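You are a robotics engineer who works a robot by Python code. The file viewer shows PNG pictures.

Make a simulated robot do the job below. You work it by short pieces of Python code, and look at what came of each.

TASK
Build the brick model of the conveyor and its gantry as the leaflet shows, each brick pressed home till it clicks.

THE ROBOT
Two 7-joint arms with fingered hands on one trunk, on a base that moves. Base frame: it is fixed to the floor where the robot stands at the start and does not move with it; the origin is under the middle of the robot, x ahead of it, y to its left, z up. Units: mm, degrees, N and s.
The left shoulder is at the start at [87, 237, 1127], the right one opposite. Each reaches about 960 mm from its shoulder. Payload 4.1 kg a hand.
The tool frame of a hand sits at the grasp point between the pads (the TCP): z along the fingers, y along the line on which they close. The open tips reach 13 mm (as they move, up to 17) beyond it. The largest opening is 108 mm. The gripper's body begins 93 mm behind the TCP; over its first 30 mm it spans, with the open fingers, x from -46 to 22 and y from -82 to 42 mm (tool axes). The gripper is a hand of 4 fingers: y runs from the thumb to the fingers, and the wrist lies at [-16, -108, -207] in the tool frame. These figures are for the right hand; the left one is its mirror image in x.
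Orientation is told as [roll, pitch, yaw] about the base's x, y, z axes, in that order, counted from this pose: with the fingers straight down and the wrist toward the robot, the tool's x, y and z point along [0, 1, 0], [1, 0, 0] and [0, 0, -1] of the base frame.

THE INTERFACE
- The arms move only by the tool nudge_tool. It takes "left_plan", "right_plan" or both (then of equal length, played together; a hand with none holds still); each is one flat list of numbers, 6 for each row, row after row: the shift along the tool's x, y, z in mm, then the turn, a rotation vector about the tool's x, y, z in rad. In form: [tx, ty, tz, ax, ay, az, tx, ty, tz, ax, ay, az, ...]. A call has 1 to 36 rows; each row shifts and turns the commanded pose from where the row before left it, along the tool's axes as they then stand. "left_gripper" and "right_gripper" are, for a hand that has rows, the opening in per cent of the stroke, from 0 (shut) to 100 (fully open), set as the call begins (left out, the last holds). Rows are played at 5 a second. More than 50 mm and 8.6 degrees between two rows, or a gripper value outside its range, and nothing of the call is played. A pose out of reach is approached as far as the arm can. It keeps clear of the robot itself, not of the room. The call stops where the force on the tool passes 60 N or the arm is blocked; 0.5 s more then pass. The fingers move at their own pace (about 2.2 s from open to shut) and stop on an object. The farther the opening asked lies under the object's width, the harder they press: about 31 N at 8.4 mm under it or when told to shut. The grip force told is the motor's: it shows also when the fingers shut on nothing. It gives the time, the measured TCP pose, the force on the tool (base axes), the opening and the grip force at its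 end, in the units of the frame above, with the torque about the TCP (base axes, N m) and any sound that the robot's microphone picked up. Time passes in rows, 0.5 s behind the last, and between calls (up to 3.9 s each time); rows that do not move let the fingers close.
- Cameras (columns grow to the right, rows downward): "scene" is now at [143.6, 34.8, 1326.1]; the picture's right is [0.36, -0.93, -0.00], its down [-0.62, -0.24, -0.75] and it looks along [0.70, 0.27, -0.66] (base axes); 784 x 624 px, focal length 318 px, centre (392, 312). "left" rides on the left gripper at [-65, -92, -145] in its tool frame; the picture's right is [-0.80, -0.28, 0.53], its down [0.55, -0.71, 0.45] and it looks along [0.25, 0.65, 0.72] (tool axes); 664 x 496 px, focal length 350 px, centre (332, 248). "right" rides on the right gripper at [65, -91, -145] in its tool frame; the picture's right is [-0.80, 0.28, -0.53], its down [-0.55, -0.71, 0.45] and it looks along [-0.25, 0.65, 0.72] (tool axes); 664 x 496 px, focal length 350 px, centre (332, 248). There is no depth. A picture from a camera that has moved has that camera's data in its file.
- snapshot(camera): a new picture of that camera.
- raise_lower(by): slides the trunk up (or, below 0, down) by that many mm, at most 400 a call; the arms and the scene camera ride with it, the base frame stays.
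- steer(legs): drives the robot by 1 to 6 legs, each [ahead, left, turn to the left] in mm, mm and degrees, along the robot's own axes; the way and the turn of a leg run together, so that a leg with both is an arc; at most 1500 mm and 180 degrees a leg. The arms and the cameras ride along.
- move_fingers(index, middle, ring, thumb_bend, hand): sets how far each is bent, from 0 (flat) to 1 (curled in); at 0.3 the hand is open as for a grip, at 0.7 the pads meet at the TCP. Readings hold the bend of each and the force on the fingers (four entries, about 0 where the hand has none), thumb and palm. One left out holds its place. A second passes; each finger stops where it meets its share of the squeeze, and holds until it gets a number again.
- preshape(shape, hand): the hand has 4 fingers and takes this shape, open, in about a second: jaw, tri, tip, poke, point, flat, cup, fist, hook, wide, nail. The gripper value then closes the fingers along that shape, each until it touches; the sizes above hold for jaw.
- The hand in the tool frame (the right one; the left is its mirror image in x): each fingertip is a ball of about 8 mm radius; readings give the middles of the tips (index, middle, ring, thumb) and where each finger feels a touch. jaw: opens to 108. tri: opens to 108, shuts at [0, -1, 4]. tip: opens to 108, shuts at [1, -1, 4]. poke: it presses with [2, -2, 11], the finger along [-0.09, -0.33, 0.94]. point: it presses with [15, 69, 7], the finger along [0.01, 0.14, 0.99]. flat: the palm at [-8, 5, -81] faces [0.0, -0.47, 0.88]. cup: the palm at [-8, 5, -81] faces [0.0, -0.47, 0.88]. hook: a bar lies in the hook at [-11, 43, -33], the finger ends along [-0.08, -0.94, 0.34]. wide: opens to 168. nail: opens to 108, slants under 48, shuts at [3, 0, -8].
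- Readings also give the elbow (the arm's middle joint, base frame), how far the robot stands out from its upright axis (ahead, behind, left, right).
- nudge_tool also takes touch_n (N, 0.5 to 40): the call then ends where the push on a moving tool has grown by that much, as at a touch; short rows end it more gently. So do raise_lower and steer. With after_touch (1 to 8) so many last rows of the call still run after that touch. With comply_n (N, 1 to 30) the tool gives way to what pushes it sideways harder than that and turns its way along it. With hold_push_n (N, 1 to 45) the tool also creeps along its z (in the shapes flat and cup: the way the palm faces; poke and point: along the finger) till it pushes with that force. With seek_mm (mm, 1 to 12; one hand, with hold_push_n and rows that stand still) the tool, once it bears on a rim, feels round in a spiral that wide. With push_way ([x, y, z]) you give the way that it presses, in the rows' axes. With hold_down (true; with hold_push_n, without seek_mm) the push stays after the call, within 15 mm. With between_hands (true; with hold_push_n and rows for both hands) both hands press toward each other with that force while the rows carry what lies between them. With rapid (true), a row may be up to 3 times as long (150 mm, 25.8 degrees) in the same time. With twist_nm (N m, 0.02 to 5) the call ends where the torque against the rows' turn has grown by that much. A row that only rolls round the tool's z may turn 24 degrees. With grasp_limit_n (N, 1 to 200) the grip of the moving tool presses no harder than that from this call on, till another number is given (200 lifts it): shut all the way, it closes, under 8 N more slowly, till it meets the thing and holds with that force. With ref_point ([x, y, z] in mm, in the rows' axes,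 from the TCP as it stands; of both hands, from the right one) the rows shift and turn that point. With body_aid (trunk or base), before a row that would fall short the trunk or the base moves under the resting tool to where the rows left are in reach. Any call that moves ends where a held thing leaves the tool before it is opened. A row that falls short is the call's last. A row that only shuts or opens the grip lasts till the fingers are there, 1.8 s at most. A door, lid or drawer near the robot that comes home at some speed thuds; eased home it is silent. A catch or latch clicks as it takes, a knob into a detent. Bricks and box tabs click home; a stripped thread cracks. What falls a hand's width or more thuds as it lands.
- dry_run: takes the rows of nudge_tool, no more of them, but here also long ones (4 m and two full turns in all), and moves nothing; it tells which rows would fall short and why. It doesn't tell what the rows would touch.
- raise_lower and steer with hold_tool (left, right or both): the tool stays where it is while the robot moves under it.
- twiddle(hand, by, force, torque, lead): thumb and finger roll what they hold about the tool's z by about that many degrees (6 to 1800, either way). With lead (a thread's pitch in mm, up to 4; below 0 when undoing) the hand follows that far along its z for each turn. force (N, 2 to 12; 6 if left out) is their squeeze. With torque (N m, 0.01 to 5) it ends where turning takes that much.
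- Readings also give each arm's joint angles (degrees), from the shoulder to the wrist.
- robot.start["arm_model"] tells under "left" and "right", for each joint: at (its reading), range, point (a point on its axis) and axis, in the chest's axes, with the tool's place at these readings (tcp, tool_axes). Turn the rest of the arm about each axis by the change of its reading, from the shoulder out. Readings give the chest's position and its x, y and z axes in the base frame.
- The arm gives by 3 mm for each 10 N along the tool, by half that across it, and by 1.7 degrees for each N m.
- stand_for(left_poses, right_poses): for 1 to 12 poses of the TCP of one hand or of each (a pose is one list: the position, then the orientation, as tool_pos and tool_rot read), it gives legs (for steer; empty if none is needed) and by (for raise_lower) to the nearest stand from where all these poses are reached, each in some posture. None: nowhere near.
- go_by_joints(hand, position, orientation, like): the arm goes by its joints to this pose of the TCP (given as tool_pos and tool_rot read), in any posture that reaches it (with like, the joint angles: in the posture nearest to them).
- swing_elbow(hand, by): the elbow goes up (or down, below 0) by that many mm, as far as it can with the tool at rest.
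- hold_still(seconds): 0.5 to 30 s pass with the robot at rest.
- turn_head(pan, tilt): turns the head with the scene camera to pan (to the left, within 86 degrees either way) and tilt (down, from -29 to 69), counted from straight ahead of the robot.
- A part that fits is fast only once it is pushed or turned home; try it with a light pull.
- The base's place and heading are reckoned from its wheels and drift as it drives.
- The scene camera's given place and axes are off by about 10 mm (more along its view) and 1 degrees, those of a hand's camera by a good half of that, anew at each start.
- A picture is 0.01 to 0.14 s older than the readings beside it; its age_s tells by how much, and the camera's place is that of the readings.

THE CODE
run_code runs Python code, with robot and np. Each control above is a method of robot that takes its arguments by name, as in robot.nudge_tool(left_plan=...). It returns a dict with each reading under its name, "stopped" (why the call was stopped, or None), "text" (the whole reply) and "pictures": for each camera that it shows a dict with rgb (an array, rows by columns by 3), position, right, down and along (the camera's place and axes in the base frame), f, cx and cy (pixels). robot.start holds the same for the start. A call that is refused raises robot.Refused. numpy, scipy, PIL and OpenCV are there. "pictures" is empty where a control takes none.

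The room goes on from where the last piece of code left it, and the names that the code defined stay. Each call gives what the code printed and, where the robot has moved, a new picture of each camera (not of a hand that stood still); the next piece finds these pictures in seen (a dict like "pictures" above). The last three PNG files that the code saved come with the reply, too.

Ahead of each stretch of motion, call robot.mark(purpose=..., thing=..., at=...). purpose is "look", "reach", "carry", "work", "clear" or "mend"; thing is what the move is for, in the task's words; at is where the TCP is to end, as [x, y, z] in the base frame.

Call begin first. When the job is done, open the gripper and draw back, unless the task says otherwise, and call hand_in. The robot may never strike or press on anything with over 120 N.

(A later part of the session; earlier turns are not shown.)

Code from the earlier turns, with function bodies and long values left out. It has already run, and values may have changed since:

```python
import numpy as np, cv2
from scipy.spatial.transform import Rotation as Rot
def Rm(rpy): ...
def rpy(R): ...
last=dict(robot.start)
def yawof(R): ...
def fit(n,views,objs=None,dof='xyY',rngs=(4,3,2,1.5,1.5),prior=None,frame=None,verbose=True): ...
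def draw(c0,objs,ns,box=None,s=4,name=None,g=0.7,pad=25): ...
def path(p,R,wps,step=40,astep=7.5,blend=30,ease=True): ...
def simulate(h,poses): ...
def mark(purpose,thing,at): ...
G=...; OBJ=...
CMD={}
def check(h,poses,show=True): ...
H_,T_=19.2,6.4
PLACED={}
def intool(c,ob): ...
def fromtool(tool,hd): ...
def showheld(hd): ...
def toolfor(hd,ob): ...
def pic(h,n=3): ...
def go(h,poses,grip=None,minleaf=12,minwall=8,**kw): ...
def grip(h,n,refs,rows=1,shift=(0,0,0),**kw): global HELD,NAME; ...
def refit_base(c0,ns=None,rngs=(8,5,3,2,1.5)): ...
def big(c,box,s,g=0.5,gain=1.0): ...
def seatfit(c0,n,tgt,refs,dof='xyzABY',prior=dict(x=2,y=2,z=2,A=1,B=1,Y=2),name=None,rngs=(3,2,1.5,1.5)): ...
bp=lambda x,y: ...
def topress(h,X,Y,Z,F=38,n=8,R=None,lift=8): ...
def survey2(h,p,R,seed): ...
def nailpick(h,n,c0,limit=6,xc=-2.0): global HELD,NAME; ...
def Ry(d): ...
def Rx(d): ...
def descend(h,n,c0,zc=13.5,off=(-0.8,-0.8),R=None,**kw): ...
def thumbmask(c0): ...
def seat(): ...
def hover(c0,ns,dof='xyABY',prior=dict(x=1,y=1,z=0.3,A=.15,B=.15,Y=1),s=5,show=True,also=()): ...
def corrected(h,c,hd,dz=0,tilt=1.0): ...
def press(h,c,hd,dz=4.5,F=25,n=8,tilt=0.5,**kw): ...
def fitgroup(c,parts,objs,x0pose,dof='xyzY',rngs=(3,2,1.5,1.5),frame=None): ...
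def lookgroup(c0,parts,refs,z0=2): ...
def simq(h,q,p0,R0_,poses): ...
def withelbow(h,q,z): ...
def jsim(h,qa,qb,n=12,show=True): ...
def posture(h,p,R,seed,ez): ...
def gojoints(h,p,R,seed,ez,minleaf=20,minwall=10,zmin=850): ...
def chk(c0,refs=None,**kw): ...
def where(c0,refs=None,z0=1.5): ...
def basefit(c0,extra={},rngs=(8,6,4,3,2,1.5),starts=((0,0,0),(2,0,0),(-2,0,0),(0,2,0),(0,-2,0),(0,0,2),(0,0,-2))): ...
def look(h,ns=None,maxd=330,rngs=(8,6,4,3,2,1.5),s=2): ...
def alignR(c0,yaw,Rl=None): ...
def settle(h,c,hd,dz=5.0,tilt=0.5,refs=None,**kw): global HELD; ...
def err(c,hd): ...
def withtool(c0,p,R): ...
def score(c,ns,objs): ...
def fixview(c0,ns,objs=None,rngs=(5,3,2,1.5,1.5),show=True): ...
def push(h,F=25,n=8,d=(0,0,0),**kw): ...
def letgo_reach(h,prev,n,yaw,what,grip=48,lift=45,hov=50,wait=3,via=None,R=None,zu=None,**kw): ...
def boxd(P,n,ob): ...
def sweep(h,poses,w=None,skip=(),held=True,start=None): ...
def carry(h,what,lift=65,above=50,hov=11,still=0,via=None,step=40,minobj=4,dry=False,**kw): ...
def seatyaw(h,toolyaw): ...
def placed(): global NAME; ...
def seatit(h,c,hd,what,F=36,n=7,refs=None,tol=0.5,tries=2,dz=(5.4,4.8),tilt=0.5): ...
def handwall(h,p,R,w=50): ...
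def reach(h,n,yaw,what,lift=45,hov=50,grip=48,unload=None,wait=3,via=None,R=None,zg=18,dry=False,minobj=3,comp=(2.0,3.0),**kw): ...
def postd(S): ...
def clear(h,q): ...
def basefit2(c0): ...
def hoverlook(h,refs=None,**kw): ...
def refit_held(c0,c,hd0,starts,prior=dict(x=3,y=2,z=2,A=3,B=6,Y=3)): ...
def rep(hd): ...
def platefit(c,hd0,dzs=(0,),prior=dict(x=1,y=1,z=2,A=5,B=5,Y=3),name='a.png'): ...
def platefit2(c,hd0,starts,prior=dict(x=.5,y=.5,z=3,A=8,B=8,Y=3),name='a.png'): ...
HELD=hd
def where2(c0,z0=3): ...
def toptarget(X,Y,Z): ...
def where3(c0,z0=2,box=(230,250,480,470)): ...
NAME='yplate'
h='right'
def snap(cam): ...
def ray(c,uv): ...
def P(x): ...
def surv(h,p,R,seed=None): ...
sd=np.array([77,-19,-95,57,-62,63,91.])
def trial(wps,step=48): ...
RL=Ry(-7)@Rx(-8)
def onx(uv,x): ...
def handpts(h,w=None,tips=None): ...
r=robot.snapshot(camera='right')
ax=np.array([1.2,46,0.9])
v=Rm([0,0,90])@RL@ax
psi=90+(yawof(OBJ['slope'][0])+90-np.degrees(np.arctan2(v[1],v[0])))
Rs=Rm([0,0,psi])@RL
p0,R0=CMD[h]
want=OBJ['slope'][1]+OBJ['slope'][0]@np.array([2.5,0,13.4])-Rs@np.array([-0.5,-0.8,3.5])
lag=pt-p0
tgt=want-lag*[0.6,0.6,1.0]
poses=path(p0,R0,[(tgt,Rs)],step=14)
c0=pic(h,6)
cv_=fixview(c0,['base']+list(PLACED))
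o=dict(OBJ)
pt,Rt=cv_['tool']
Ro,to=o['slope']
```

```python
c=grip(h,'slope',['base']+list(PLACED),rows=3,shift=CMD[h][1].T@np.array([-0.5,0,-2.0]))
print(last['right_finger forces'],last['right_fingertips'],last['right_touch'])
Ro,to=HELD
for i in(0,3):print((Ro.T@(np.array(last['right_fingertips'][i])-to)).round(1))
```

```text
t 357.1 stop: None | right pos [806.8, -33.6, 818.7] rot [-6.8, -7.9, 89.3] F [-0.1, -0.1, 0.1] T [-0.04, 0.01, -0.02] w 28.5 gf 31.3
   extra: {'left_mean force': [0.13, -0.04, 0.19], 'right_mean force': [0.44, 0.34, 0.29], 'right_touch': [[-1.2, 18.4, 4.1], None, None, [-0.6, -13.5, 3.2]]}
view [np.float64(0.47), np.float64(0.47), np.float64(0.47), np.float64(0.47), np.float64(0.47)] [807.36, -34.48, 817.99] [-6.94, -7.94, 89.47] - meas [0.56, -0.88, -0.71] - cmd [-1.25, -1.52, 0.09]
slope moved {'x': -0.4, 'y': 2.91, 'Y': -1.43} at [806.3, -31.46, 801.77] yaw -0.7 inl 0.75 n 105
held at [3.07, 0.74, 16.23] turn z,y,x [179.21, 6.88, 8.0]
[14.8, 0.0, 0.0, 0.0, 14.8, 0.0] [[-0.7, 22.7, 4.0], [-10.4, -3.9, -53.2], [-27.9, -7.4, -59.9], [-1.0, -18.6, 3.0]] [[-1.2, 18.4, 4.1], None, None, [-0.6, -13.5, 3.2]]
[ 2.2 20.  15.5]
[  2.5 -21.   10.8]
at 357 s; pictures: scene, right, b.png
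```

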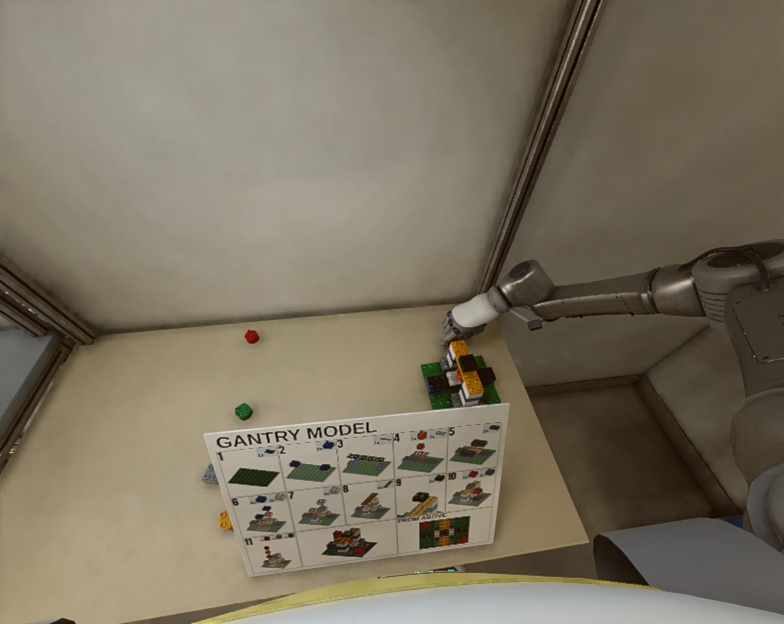

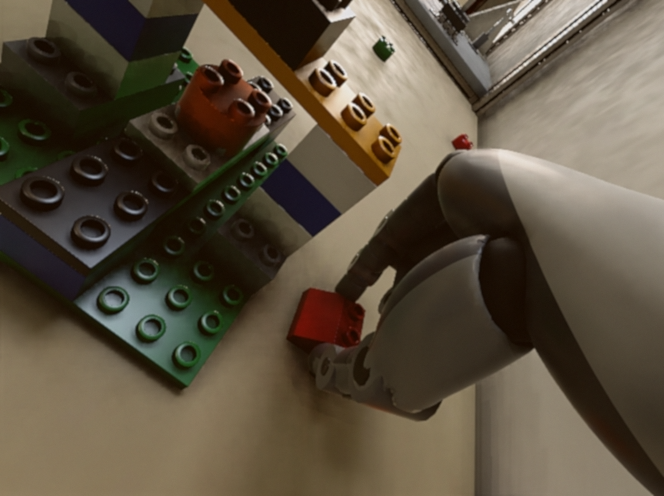

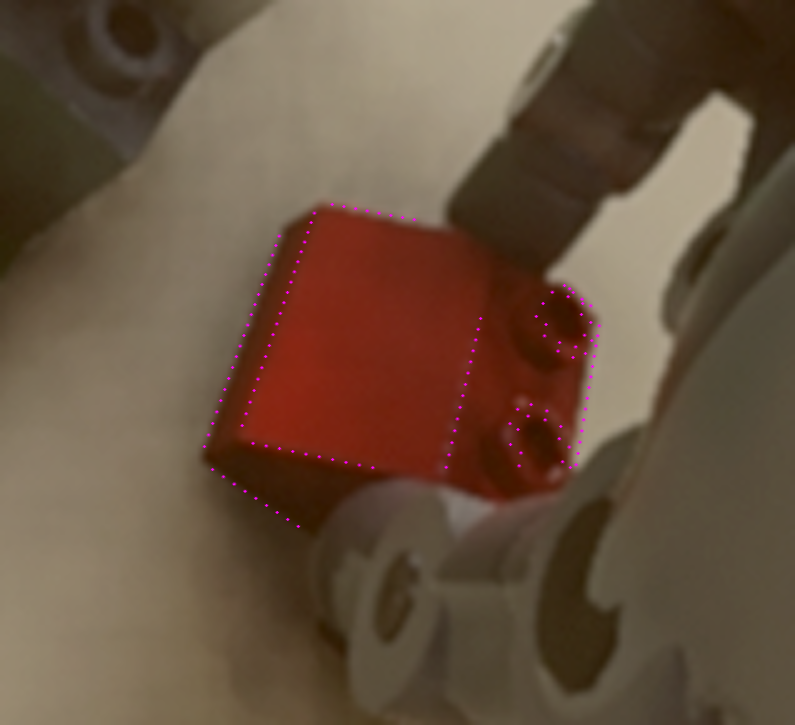

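```python
REF='grey22';TGT=(0,0,H_,seatyaw(h,155));print(TGT)
pp,Rp=toolfor(HELD,seat());p0,R0=CMD[h]
via=[(np.array([805,330,895.]),Rm([0,0,124])@RL)]
poses=path(p0,R0,[(p0+[0,0,70],R0)]+via+[(pp+[8,0,45],Rp),(pp+[0,0,15],Rp)],step=44,blend=25)
for x,(p,R) in zip(simulate(h,poses),poses):print(p.round(),rpy(R).round(),x[0],'leaf %.0f(%d) wall %.0f'%x[1:4],'elbow',x[5].round(),x[6].round())
sweep(h,poses); check(h,poses); surv(h,pp,Rp,sd)
```

```text
(0, 0, 19.2, 90)
[809. -33. 839.] [-7. -8. 89.] True leaf 212(2) wall 38 elbow [ 543. -251. 1232.] [  59.   59. -103.   77.  -19.   41.   53.]
[809. -30. 877.] [-7. -8. 89.] True leaf 223(2) wall 40 elbow [ 540. -260. 1261.] [  63.   62. -104.   82.  -20.   41.   57.]
[808.   1. 889.] [-7. -8. 93.] True leaf 215(19) wall 39 elbow [ 554. -252. 1268.] [  66.   61. -105.   84.  -22.   41.   59.]
[808.  43. 889.] [-7. -8. 97.] True leaf 199(19) wall 48 elbow [ 575. -236. 1266.] [  68.   57. -106.   85.  -24.   40.   60.]
[807.  85. 890.] [ -7.  -8. 101.] True leaf 188(19) wall 58 elbow [ 598. -217. 1264.] [  70.   53. -107.   85.  -25.   39.   62.]
[807. 126. 891.] [ -7.  -8. 105.] True leaf 184(19) wall 72 elbow [ 621. -193. 1262.] [  72.   48. -108.   85.  -26.   39.   63.]
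[807. 168. 892.] [ -7.  -8. 109.] True leaf 184(3) wall 86 elbow [ 643. -166. 1259.] [  73.   44. -109.   84.  -26.   39.   64.]
[806. 210. 893.] [ -7.  -8. 113.] True leaf 174(3) wall 83 elbow [ 663. -136. 1256.] [  75.   38. -109.   82.  -27.   40.   65.]
[806. 251. 893.] [ -7.  -8. 117.] True leaf 164(3) wall 80 elbow [ 682. -102. 1253.] [  77.   33. -109.   79.  -27.   41.   66.]
[805. 293. 894.] [ -7.  -8. 121.] True leaf 155(3) wall 77 elbow [ 697.  -65. 1249.] [  78.   27. -109.   76.  -26.   43.   66.]
[800. 333. 894.] [ -7.  -8. 126.] True leaf 141(21) wall 78 elbow [ 707.  -27. 1245.] [  79.   21. -110.   72.  -26.   45.   65.]
[781. 370. 893.] [ -7.  -8. 131.] True leaf 117(21) wall 91 elbow [ 713.    6. 1241.] [  80.   16. -110.   70.  -26.   47.   65.]
[760. 405. 890.] [ -7.  -8. 136.] True leaf 100(21) wall 107 elbow [ 716.   40. 1237.] [  81.   11. -110.   68.  -27.   48.   64.]
[738. 441. 888.] [ -7.  -8. 141.] True leaf 95(21) wall 124 elbow [ 716.   77. 1232.] [  81.    5. -111.   65.  -27.   50.   63.]
[716. 477. 886.] [ -7.  -8. 146.] True leaf 86(18) wall 143 elbow [ 711.  117. 1227.] [  82.   -1. -111.   61.  -26.   53.   62.]
[695. 512. 884.] [ -7.  -8. 152.] True leaf 80(18) wall 163 elbow [ 700.  159. 1220.] [  83.   -7. -111.   56.  -26.   57.   61.]
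[676. 539. 872.] [ -7.  -8. 156.] True leaf 85(18) wall 182 elbow [ 685.  193. 1207.] [  82.  -13. -113.   49.  -25.   60.   58.]
[671. 539. 852.] [ -7.  -8. 156.] True leaf 88(18) wall 188 elbow [ 678.  197. 1192.] [  79.  -14. -114.   47.  -26.   60.   57.]
   sweep: 8 yplate | 16 yplate | 22 blue1 | 23 whiteD | 35 yplate | 60 yplate | 82 base | 113 base | 147 kplate | 161 green | 125 green | 91 green | 67 green | 56 green | 52 green | 42 grey22 | 30 grey22 | 11 grey22
rows 18 ik True leaf 80 (row 15, part 18) wall 38 end elbow [ 678.  197. 1192.] q [  79.  -14. -114.   47.  -26.   60.   57.] | short: None
    1068:-63(5) 1080:-43(5) 1095:-20(5) 1113:3(5) 1132:26(5) 1154:50(5) 1178:73(5) 1202:91(6) 1226:93(18) 1249:93(18) | q [  85.  -17. -128.   49.   -4.   56.   48.] wall 196
at 357 s; pictures: scene
```

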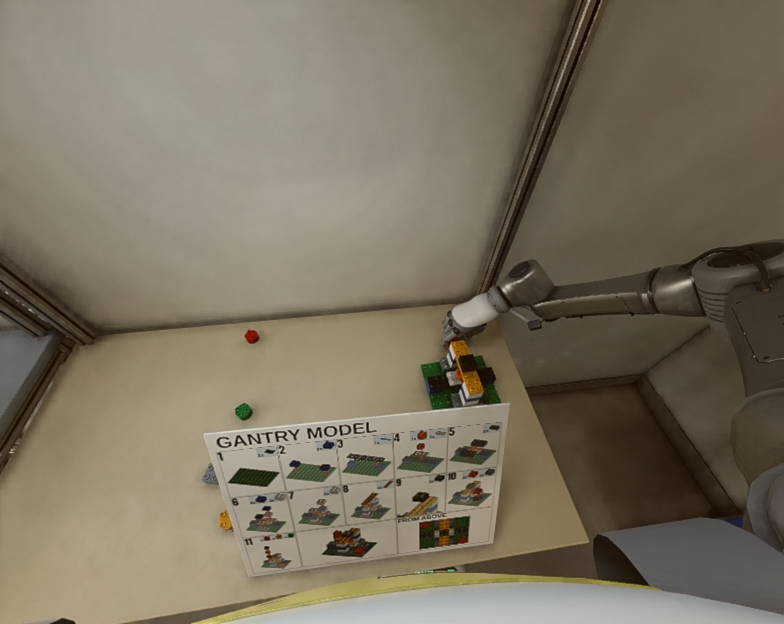

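```python
poses=path(p0,R0,[(p0+[2,0,70],R0)]+via+[(pp+[14,-6,55],Rp),(pp+[0,0,32],Rp)],step=42,blend=25)
mark('carry','red slope brick',pp)
go(h,poses,minleaf=40)
c0=pic(h,8);print('tool',c0['tool'][0],'meas',c0['meas'][0],'cmd',c0['cmd'][0],last['right_finger forces'])
o=dict(OBJ);o[NAME]=fromtool(c0['tool'],HELD)
fit('grey22',[c0],objs=o,rngs=(10,8,6,4,3,2,1.5));OBJ['grey22']=o['grey22']
draw(c0,o,['grey22','slope','yellow'],box=(0,0,664,496),s=2,name='b.png')
```

```text
rows 18 ik True leaf 78 (row 15, part 18) wall 37 end elbow [ 685.  192. 1206.] q [  81.  -13. -113.   50.  -26.   59.   59.] | short: None
t 361.2 stop: None | right pos [670.7, 536.5, 867.3] rot [-6.8, -8.1, 155.3] F [0.0, -0.2, 0.1] T [0.04, 0.0, 0.01] w 26.2 gf 30.5
   extra: {'right_touch': [[1.4, 18.2, 4.4], None, None, [0.8, -13.0, 2.7]]}
   real clear [ 79.  18. 188.] elbow [682.2, 181.3, 1198.0] q [78.8, -11.6, -108.8, 50.8, -32.1, 59.8, 61.4]
tool [670.7 536.2 868.5] meas [670.7 536.5 867.3] cmd [670.7 539.2 869.2] [28.1, 0.1, 0.1, 0.0, 28.2, 0.1]
grey22 moved {'x': 0.6, 'y': 0.98, 'Y': -1.9} at [668.13, 540.47, 801.77] yaw -26.4 inl 0.66 n 142
at 361 s; pictures: scene, right, b.png
```

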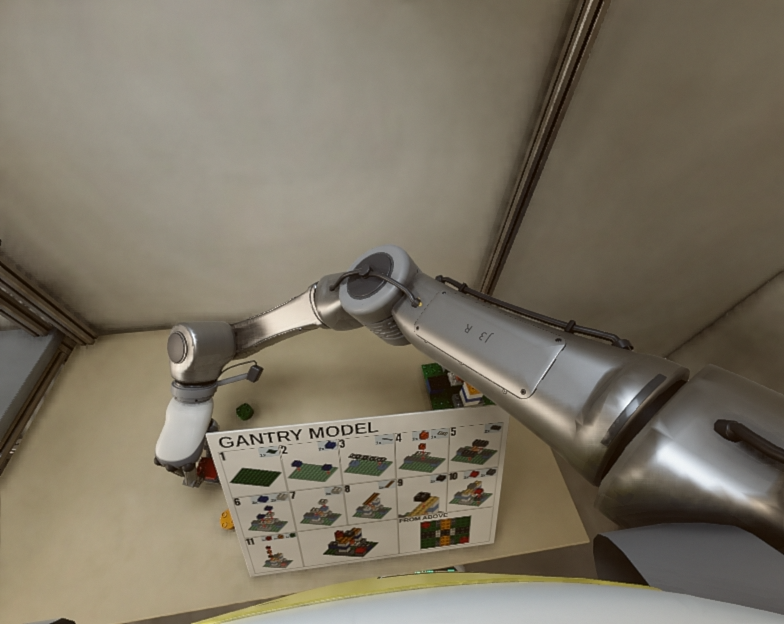

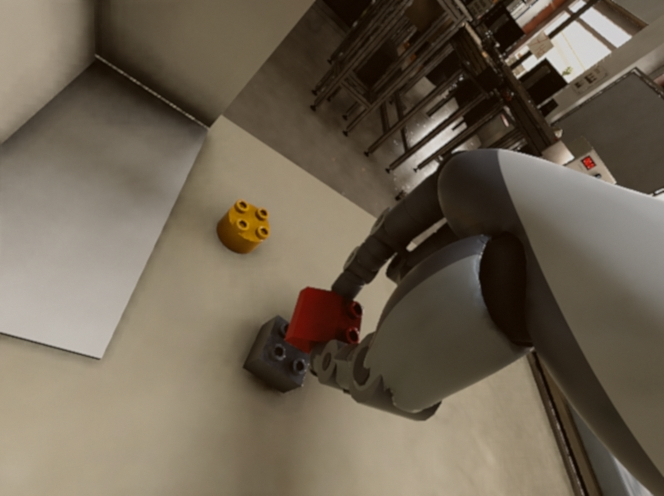

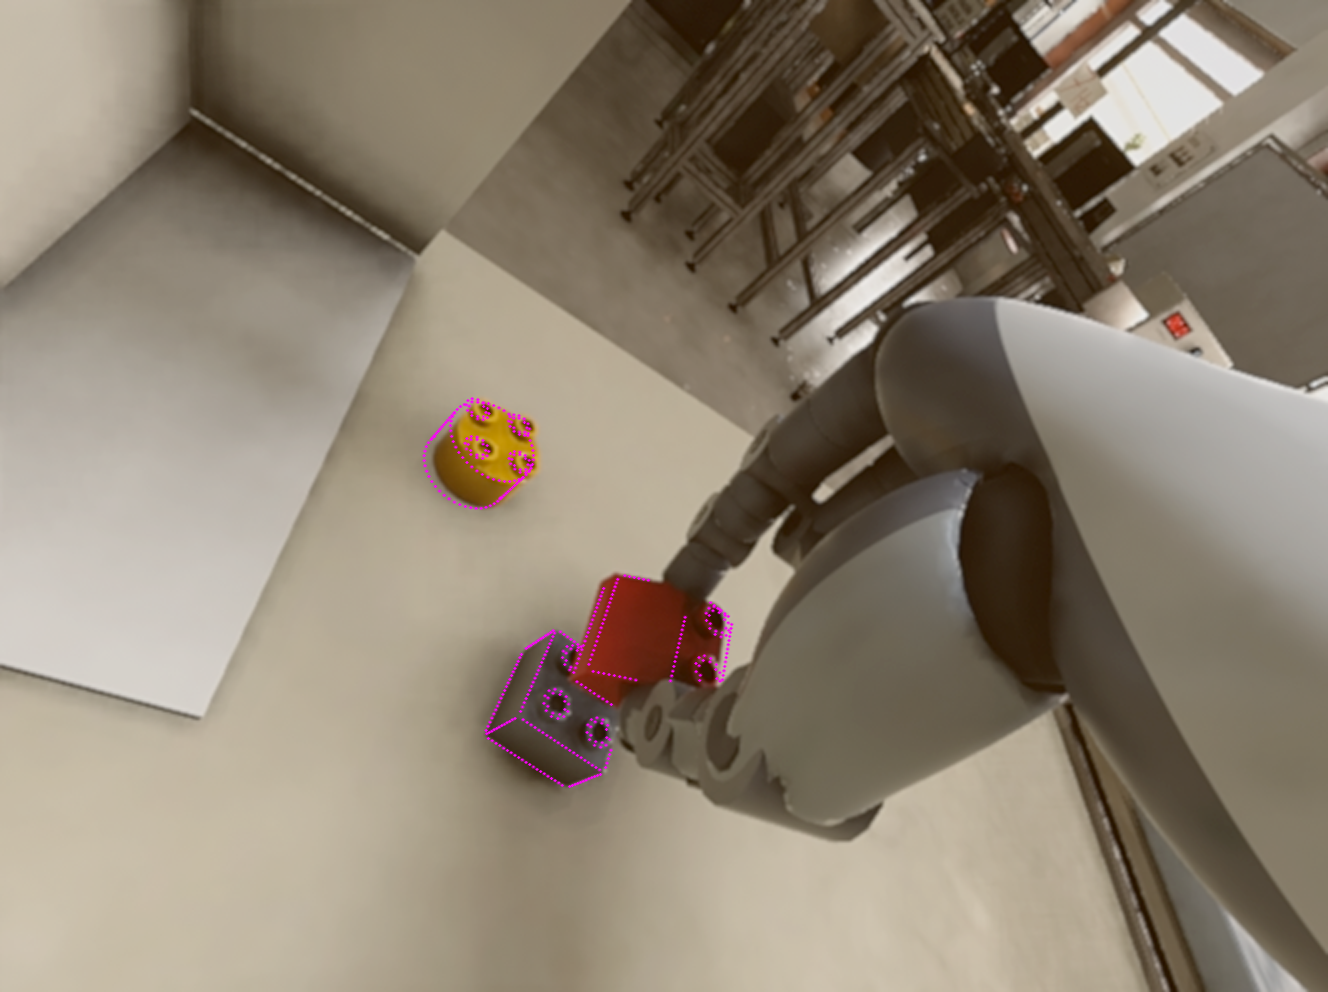

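```python
fit('yellow',[c0],rngs=(6,4,3,2,1.5))
o=dict(OBJ);o[NAME]=fromtool(c0['tool'],HELD);ch=dict(c0);ch['mask']=thumbmask(c0)
fit(NAME,[ch],objs=o,dof='xyzABY',prior=dict(x=2,y=2,z=1,A=1,B=3,Y=2),frame=c0['tool'][1],rngs=(4,3,2,1.5,1.5));showheld(HELD);HELD=intool(c0,o[NAME]);showheld(HELD)
fit('grey22',[ch],objs=o,rngs=(3,2,1.5));OBJ['grey22']=o['grey22']
o2=dict(o);fit('grey22',[ch],objs=o2,dof='xyzY',rngs=(2,1.5,1.5))
print(err(c0,HELD),np.degrees(Rot.from_matrix(o[NAME][0]@seat()[0].T).as_rotvec()))
draw(ch,o,['grey22','slope'],box=(230,275,380,405),s=8,name='a.png',g=0.6)
```

```text
yellow moved {'x': -0.34, 'y': 2.74, 'Y': -0.18} at [582.18, 514.27, 801.77] yaw -0.2 inl 0.69 n 165
slope moved {'x': 0.98, 'y': 0.01, 'z': 0.3, 'A': -1.5, 'B': 1.9, 'Y': -2.99} at [666.66, 535.54, 851.85] yaw 68.6 inl 0.67 n 126
held at [3.07, 0.74, 16.23] turn z,y,x [179.21, 6.88, 8.0]
held at [4.3, 0.93, 16.52] turn z,y,x [175.97, 8.37, 6.93]
grey22 moved {'x': 0.0, 'y': -0.0, 'Y': -0.01} at [668.13, 540.47, 801.77] yaw -26.4 inl 0.67 n 145
grey22 moved {'x': -0.2, 'y': 0.38, 'z': -0.66, 'Y': -0.02} at [667.94, 540.85, 801.12] yaw -26.5 inl 0.67 n 145
(array([ 0.9, -5.1, 30.9]), np.float64(5.022173413858163)) [-0.8  2.   5. ]
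at 361 s; pictures: a.png
```

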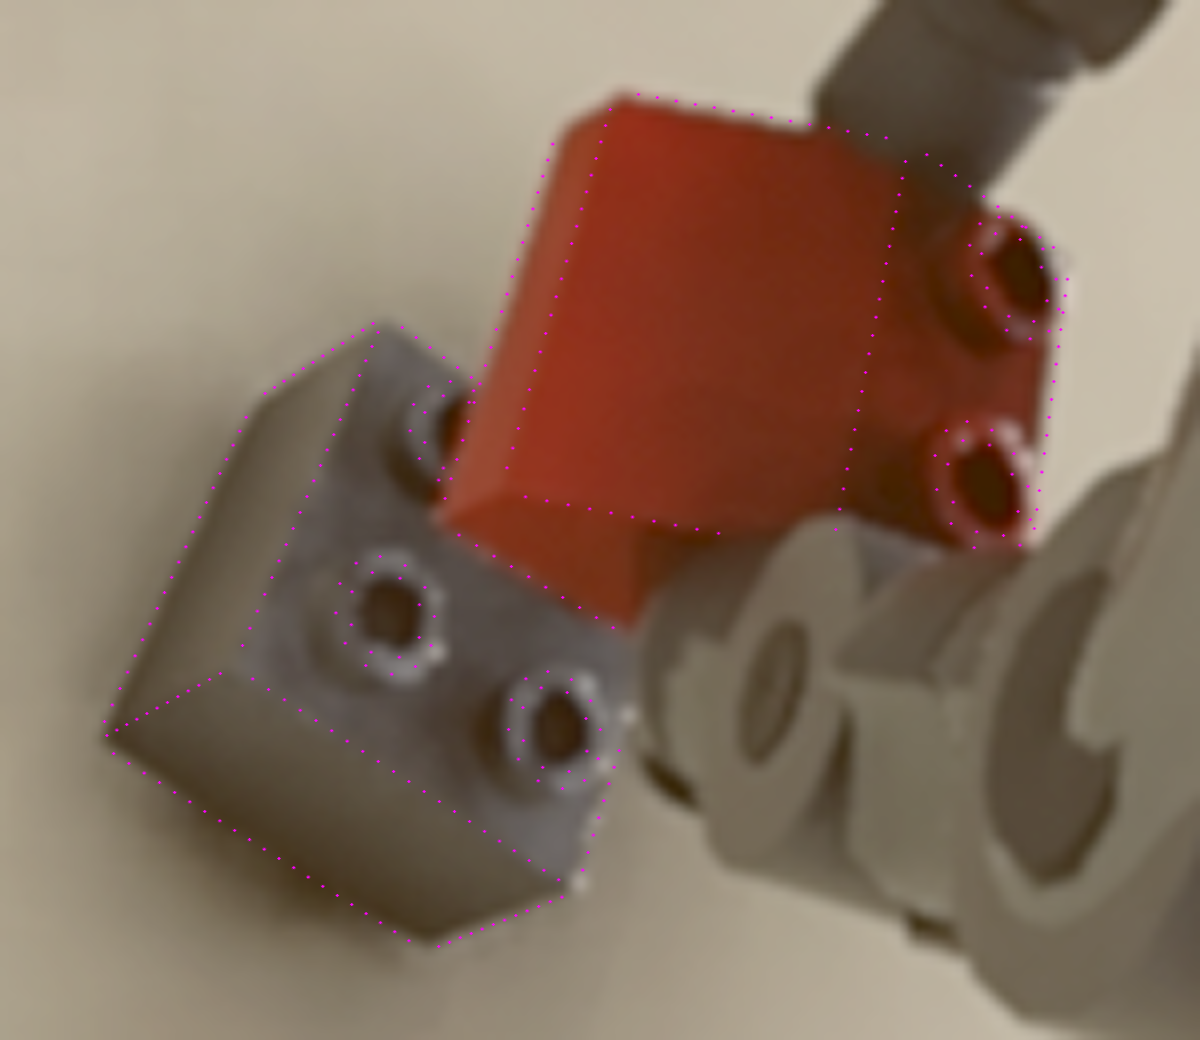

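```python
refs=['grey22','yellow']
p,R=corrected(h,c0,HELD,6.8,tilt=0.7)
go(h,path(*CMD[h],[(p,R)],step=14),minleaf=40)
c0=pic(h,8)
c,hd=chk(c0,refs,dof='xyzABY',prior=dict(x=1,y=1,z=1,A=.5,B=1,Y=1),s=6)
```

```text
rows 3 ik True leaf 81 (row 2, part 5) wall 188 end elbow [ 678.  183. 1181.] q [  76.  -12. -110.   50.  -33.   55.   62.] | short: None
t 362.3 stop: None | right pos [672.7, 542.8, 843.6] rot [-7.8, -7.1, 150.9] F [-0.4, -0.1, -0.3] T [0.0, 0.01, 0.03] w 25.5 gf 30.7
   extra: {'right_touch': [[1.6, 18.0, 3.1], None, None, [0.4, -12.7, 3.3]]}
   real clear [ 82.   5. 197.] elbow [679.6, 177.3, 1179.6] q [76.1, -11.7, -109.9, 50.7, -33.0, 54.3, 62.9]
view [np.float64(0.57), np.float64(0.56), np.float64(0.57), np.float64(0.55), np.float64(0.55)] [671.54, 540.99, 843.93] [-8.05, -7.03, 150.66] - meas [-1.16, -1.81, 0.33] - cmd [-0.29, -2.69, -1.28]
slope moved {'x': -0.47, 'y': 0.09, 'z': -0.04, 'A': -0.04, 'B': -0.08, 'Y': 1.39} at [668.09, 541.21, 827.33] yaw 62.4 inl 0.68 n 124
held at [3.85, 1.06, 16.48] turn z,y,x [177.37, 8.46, 6.69]
piece - seat (model axes): [-0.37, 0.65, 6.36] turn [-0.45, 0.43, -1.2]
   z free: [-0.42, 0.69, 6.3]
at 362 s; pictures: scene, right, a.png
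```

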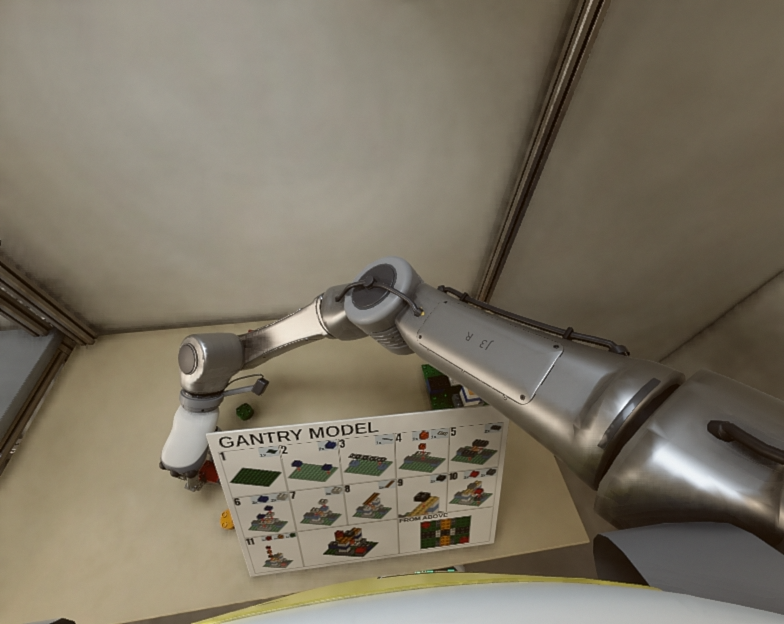

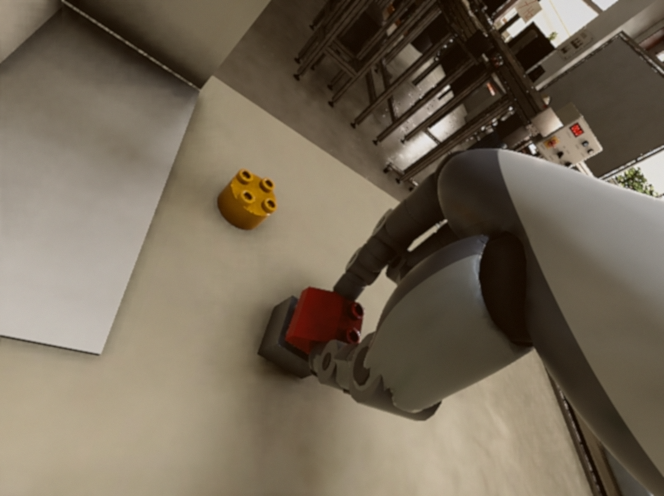

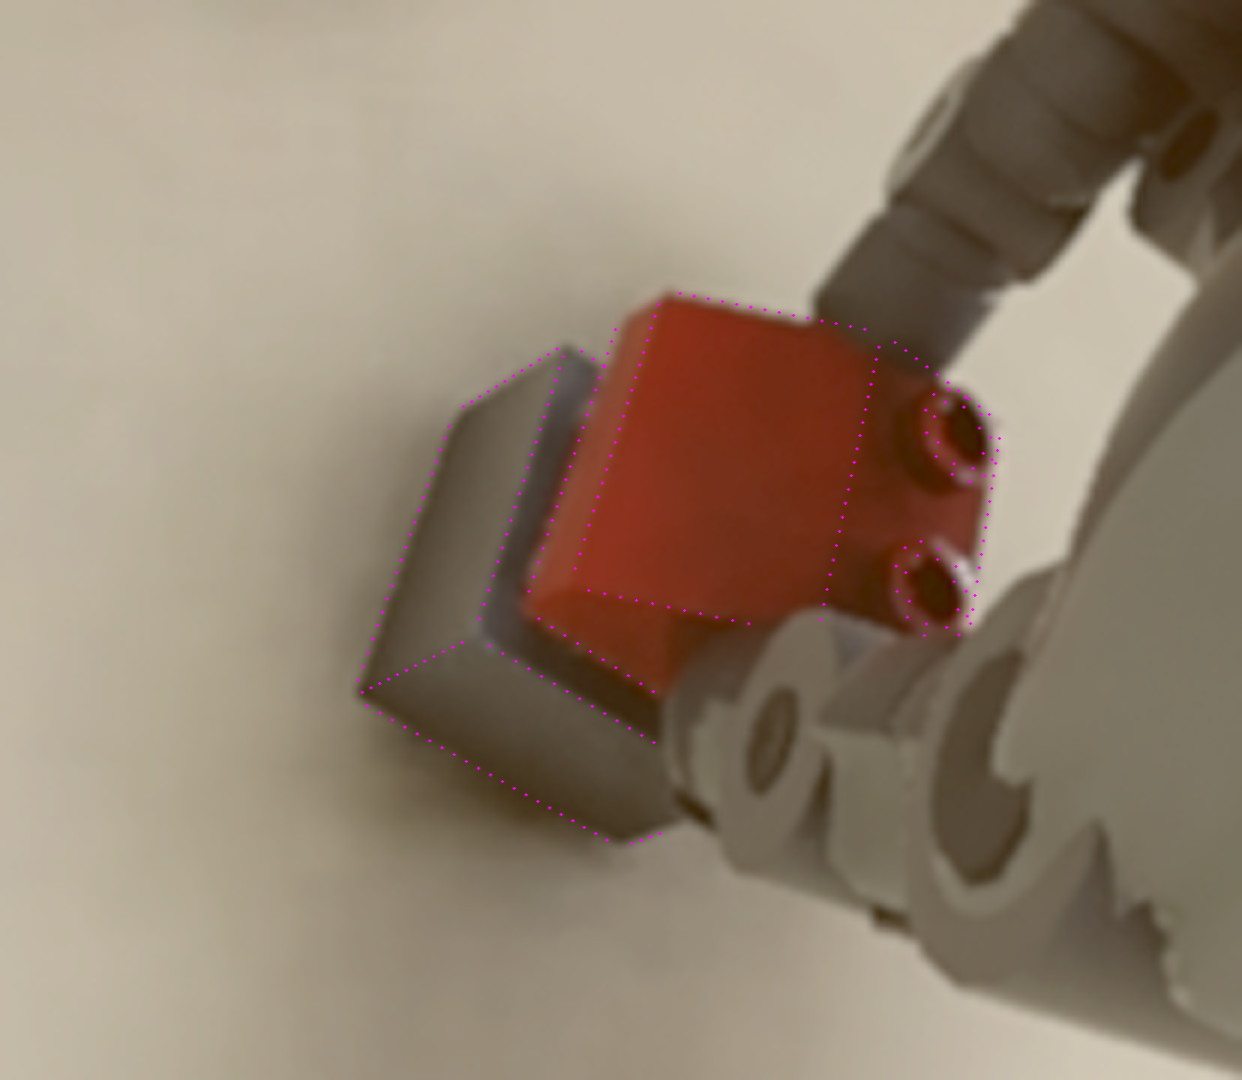

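```python
print(err(c,HELD))
o=dict(OBJ);o[NAME]=fromtool(c['tool'],HELD);ch=dict(c);ch['mask']=thumbmask(c0)
draw(ch,o,['grey22','slope'],box=(245,275,375,390),s=9,name='a.png',g=0.6)
o2=dict(o);fit(NAME,[ch],objs=o2,dof='xyY',prior=dict(x=1,y=1,Y=1),rngs=(1.5,1.2));fit('grey22',[ch],objs=o2,dof='xyY',rngs=(1.5,1.2))
print(o2['grey22'][0].T@(o2[NAME][1]-o2['grey22'][1]),yawof(o2[NAME][0])-yawof(o2['grey22'][0]))
```

```text
(array([-0.3,  0.2,  6.2]), np.float64(0.1689870561150856))
slope moved {'x': 0.11, 'y': 0.53, 'Y': -1.39} at [668.08, 541.3, 827.22] yaw 62.3 inl 0.69 n 122
grey22 moved {'x': 0.02, 'y': 0.0, 'Y': -0.08} at [668.15, 540.47, 801.77] yaw -26.5 inl 0.84 n 70
[-0.4  0.7 25.4] 88.85930401321777
at 362 s; pictures: a.png
```

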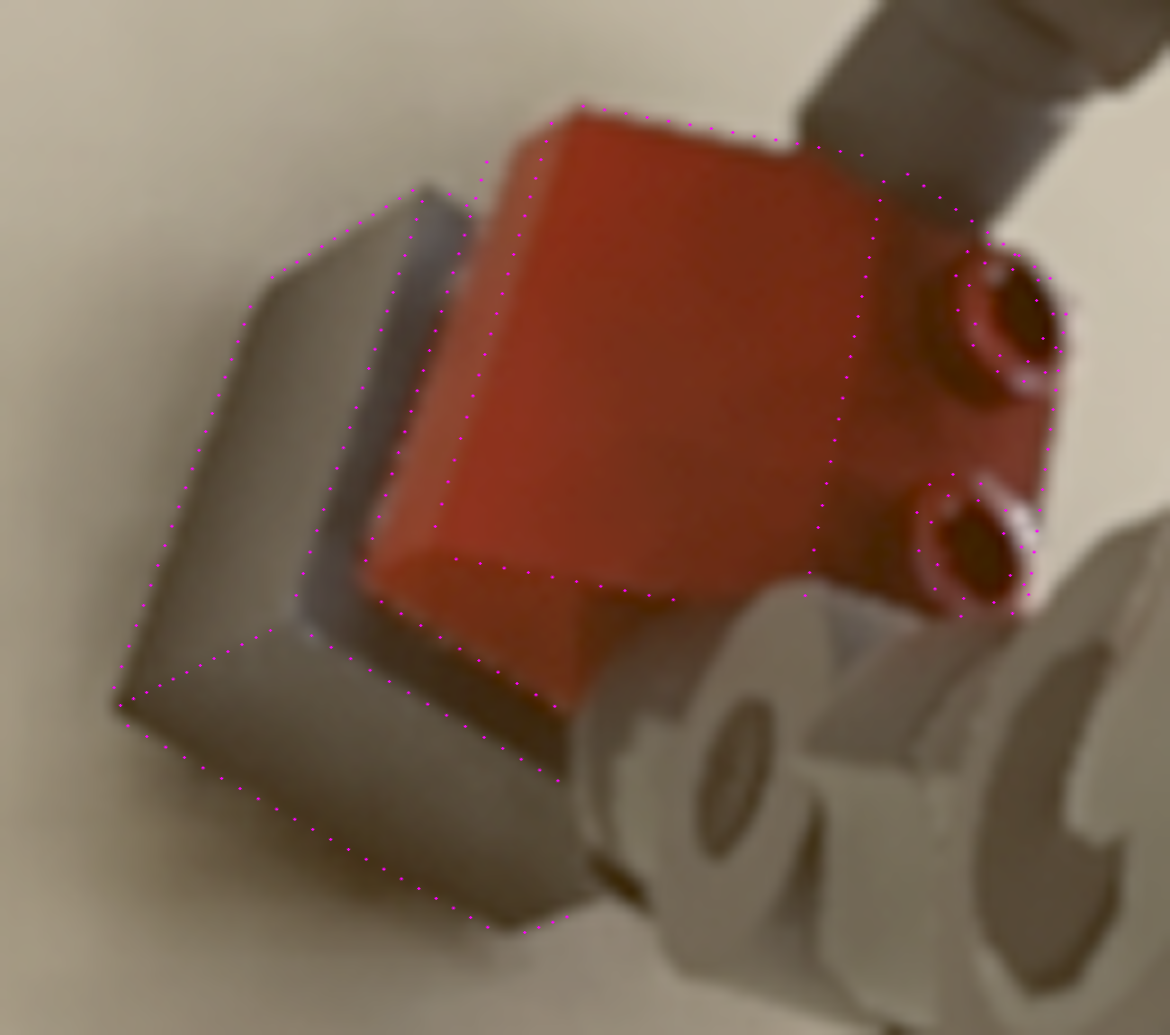

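```python
def multifit(ch,o,n,frame,prior,starts,rngs=(3,2,1.5,1.2)):
    out=[]
    for dv in starts:
        o2=dict(o);R,t=o[n];Q=Rot.from_rotvec(frame@np.radians(dv)).as_matrix();o2[n]=(Q@R,t+(R[:,2]-(Q@R)[:,2])*9.6)
        q=fit(n,[ch],objs=o2,dof='xyzABY',prior=prior,frame=frame,rngs=rngs,verbose=False);out.append((q,o2[n]))
        print('%.2f'%q,end=' ');showheld(intool(ch,o2[n]))
    return max(out,key=lambda x:x[0])[1]
o[NAME]=multifit(ch,o,NAME,c['tool'][1],dict(x=3,y=3,z=2,A=3,B=4,Y=4),[(0,0,0),(0,0,3),(0,0,5),(0,3,3),(0,-3,3),(2,0,3),(-2,0,3)])
hd=intool(c,o[NAME]);print(err(c,hd),OBJ[REF][0].T@np.degrees(Rot.from_matrix(o[NAME][0]@seat()[0].T).as_rotvec()))
draw(ch,o,['grey22','slope'],box=(245,275,375,390),s=9,name='a.png',g=0.6);print(last['right_fingertips'],last['right_finger forces'])
```

```text
0.69 held at [3.71, 1.27, 16.73] turn z,y,x [177.52, 8.18, 6.35]
0.69 held at [3.7, 1.26, 16.71] turn z,y,x [177.59, 8.11, 6.31]
0.69 held at [3.7, 1.27, 16.72] turn z,y,x [177.57, 8.13, 6.32]
0.69 held at [3.7, 1.27, 16.72] turn z,y,x [177.59, 8.12, 6.3]
0.70 held at [3.67, 1.27, 16.72] turn z,y,x [177.63, 7.96, 6.31]
0.69 held at [3.7, 1.27, 16.72] turn z,y,x [177.58, 8.14, 6.3]
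0.70 held at [3.67, 1.36, 16.82] turn z,y,x [177.57, 8.13, 6.12]
(array([-0.6,  0.9,  6.2]), np.float64(-1.4020716877681685)) [ 0.1  0.8 -1.4]
[[1.1, 22.4, 4.0], [-8.6, -3.2, -63.5], [-26.7, -3.8, -70.5], [-1.0, -18.0, 3.2]] [28.1, 0.1, 0.0, 0.1, 28.0, 0.0]
at 362 s; pictures: a.png
```

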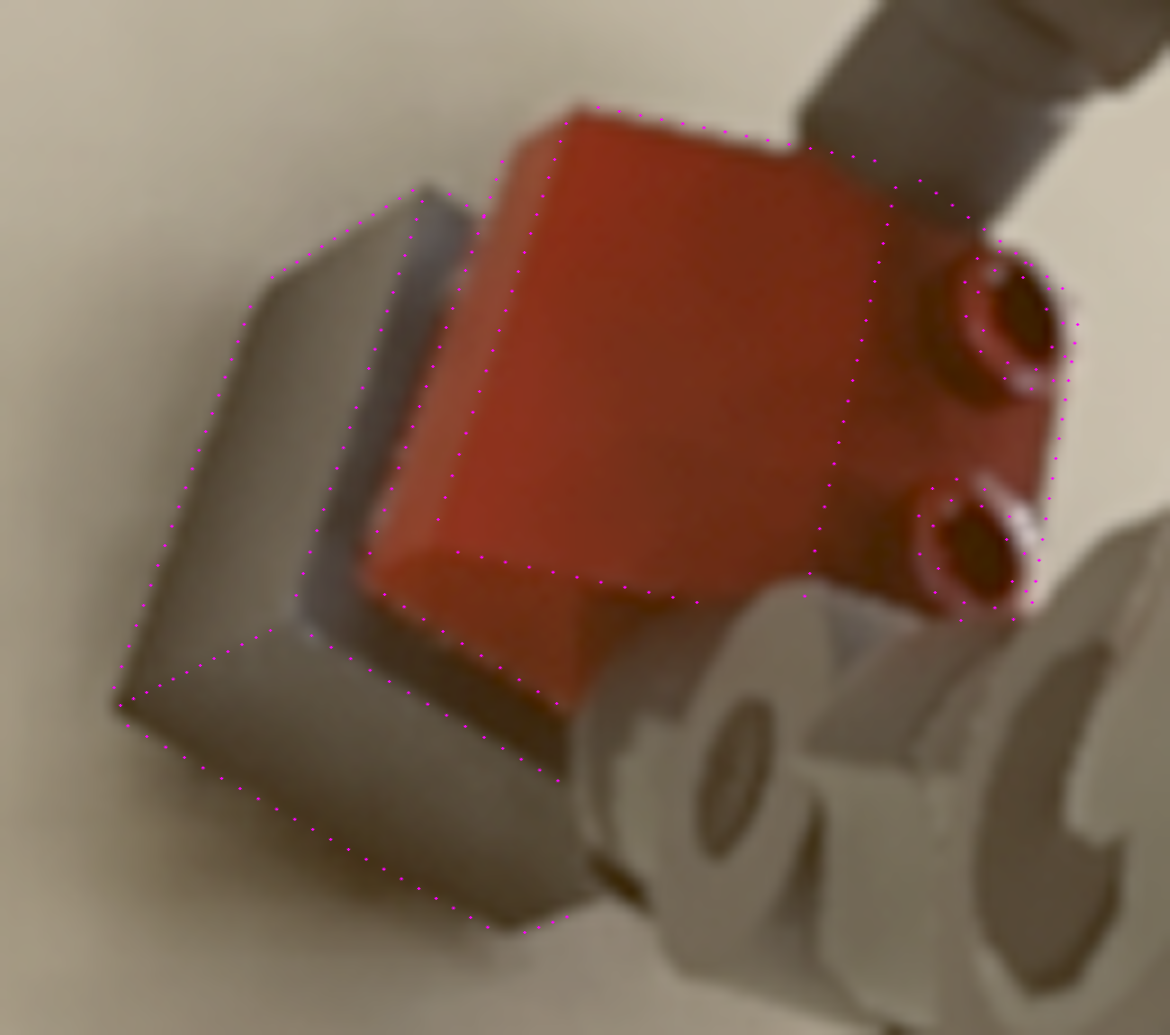

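```python
mark('work','red slope brick',toolfor(hd,seat())[0])
c,hd=settle(h,c,hd,4.9,tilt=0.5,refs=refs,prior=dict(x=2,y=2,z=1,A=1,B=1.5,Y=2),s=6)
print(err(c,hd),last['right_fingertips'])
```

```text
t 363.3 stop: None | right pos [672.2, 542.7, 842.4] rot [-7.9, -6.6, 152.3] F [0.1, 0.4, -0.3] T [-0.02, -0.05, 0.01] w 25.5 gf 30.9
   extra: {'right_touch': [[1.2, 17.8, 2.5], None, None, [-0.6, -13.0, 3.0]]}
view [np.float64(0.57), np.float64(0.58), np.float64(0.58), np.float64(0.58), np.float64(0.57)] [671.99, 541.65, 843.77] [-7.94, -6.6, 152.15] - meas [-0.21, -1.05, 1.37] - cmd [0.1, -1.14, -0.19]
slope moved {'x': -0.03, 'y': 0.02, 'z': 0.03, 'A': -0.0, 'B': 0.13, 'Y': -0.1} at [668.51, 542.0, 826.94] yaw 63.8 inl 0.69 n 128
held at [3.66, 1.28, 16.75] turn z,y,x [177.51, 8.08, 6.32]
piece - seat (model axes): [-0.34, 1.54, 5.96] turn [-0.18, 0.35, 0.22]
   z free: [-0.37, 1.56, 5.93]
(array([-0.3,  1.5,  6. ]), np.float64(0.22279825449232527)) [[1.1, 22.4, 4.0], [-8.6, -3.2, -63.5], [-26.7, -3.8, -70.5], [-1.0, -18.0, 3.2]]
at 363 s; pictures: scene, a.png
```

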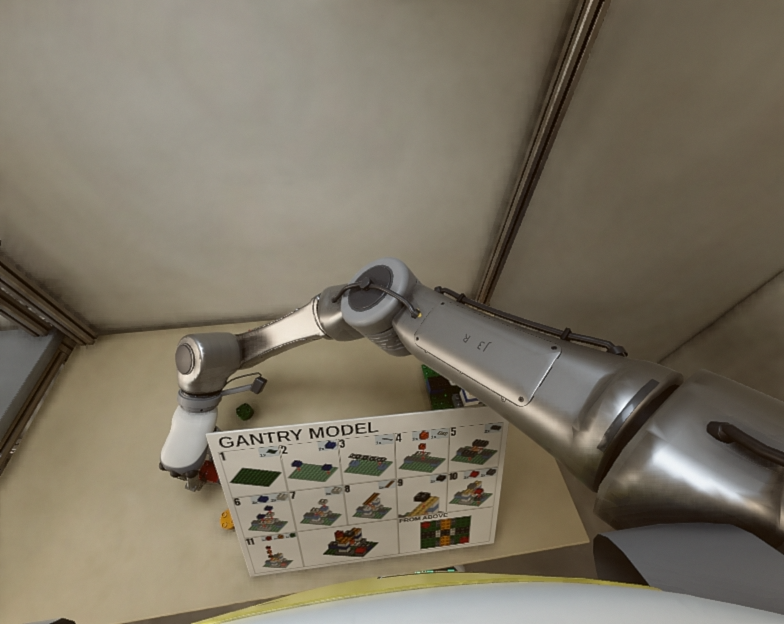

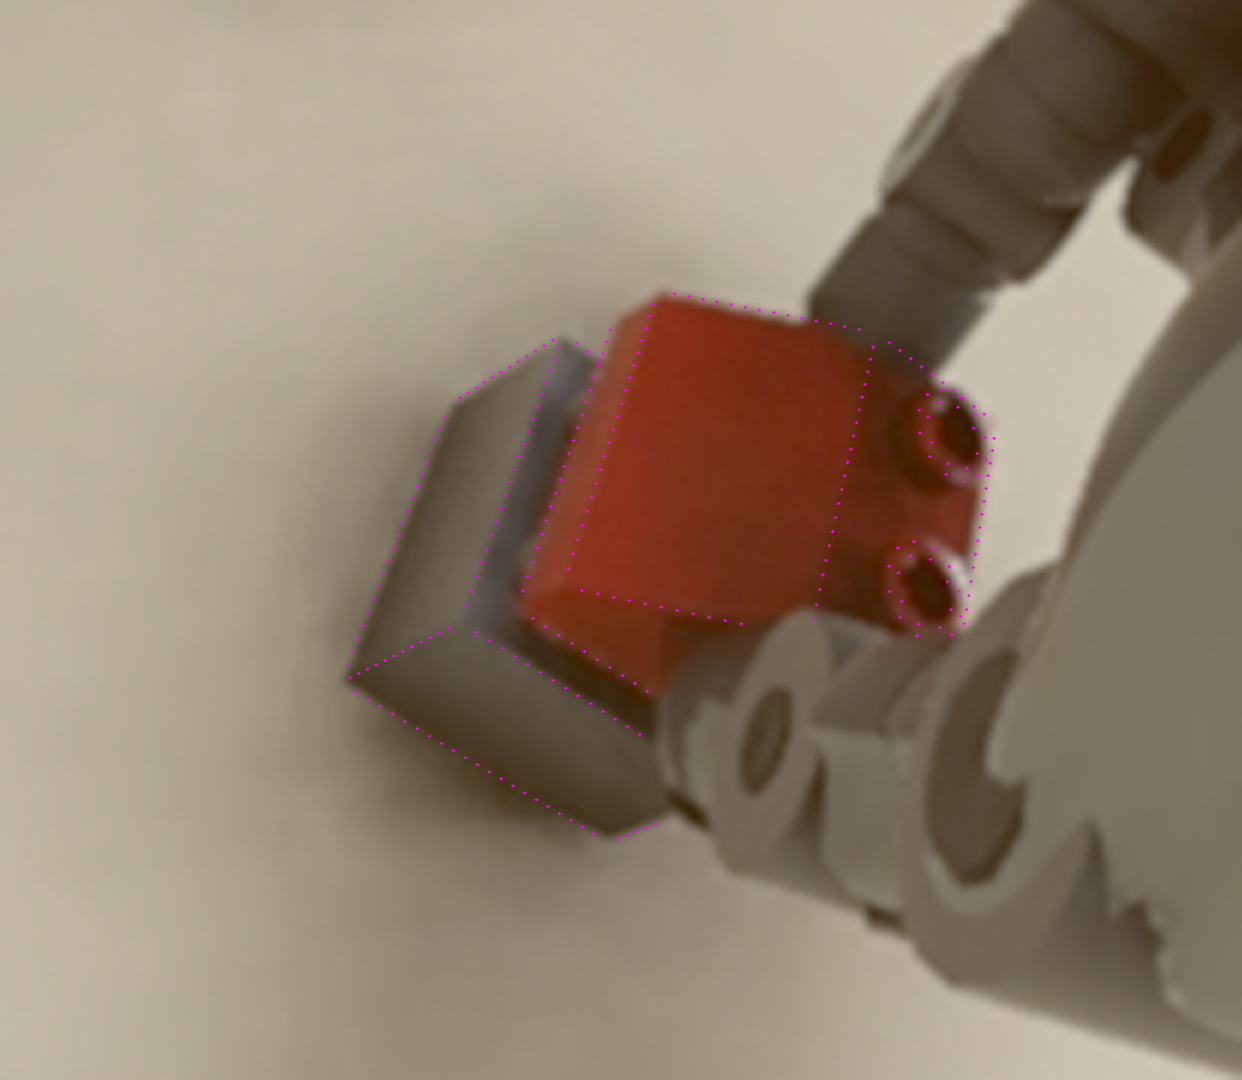

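```python
c,hd=settle(h,c,hd,4.7,tilt=0,refs=refs,prior=dict(x=2,y=2,z=1,A=1,B=1.5,Y=2),s=6)
print(err(c,hd),last['right_fingertips'])
```

```text
t 364.0 stop: None | right pos [671.3, 541.7, 842.9] rot [-7.9, -6.8, 151.8] F [0.1, -0.3, -0.4] T [0.0, 0.01, 0.0] w 25.5 gf 31.0
   extra: {'right_touch': [[0.9, 17.8, 3.6], None, None, [-0.2, -13.0, 3.6]]}
view [np.float64(0.55), np.float64(0.55), np.float64(0.55), np.float64(0.55), np.float64(0.55)] [671.87, 539.1, 842.81] [-7.95, -6.56, 151.68] - meas [0.57, -2.6, -0.09] - cmd [0.36, -2.15, 0.11]
slope moved {'x': -0.02, 'y': 0.05, 'z': 0.04, 'A': 0.01, 'B': -0.05, 'Y': -0.06} at [668.38, 539.53, 825.94] yaw 63.4 inl 0.68 n 125
held at [3.64, 1.33, 16.79] turn z,y,x [177.45, 8.02, 6.34]
piece - seat (model axes): [0.64, -0.74, 4.97] turn [-0.12, 0.28, -0.19]
   z free: [0.61, -0.71, 4.94]
(array([ 0.6, -0.7,  5. ]), np.float64(-0.1915560983460504)) [[1.1, 22.4, 4.0], [-8.6, -3.2, -63.5], [-26.7, -3.8, -70.5], [-1.0, -18.0, 3.2]]
at 364 s; pictures: scene, a.png
```

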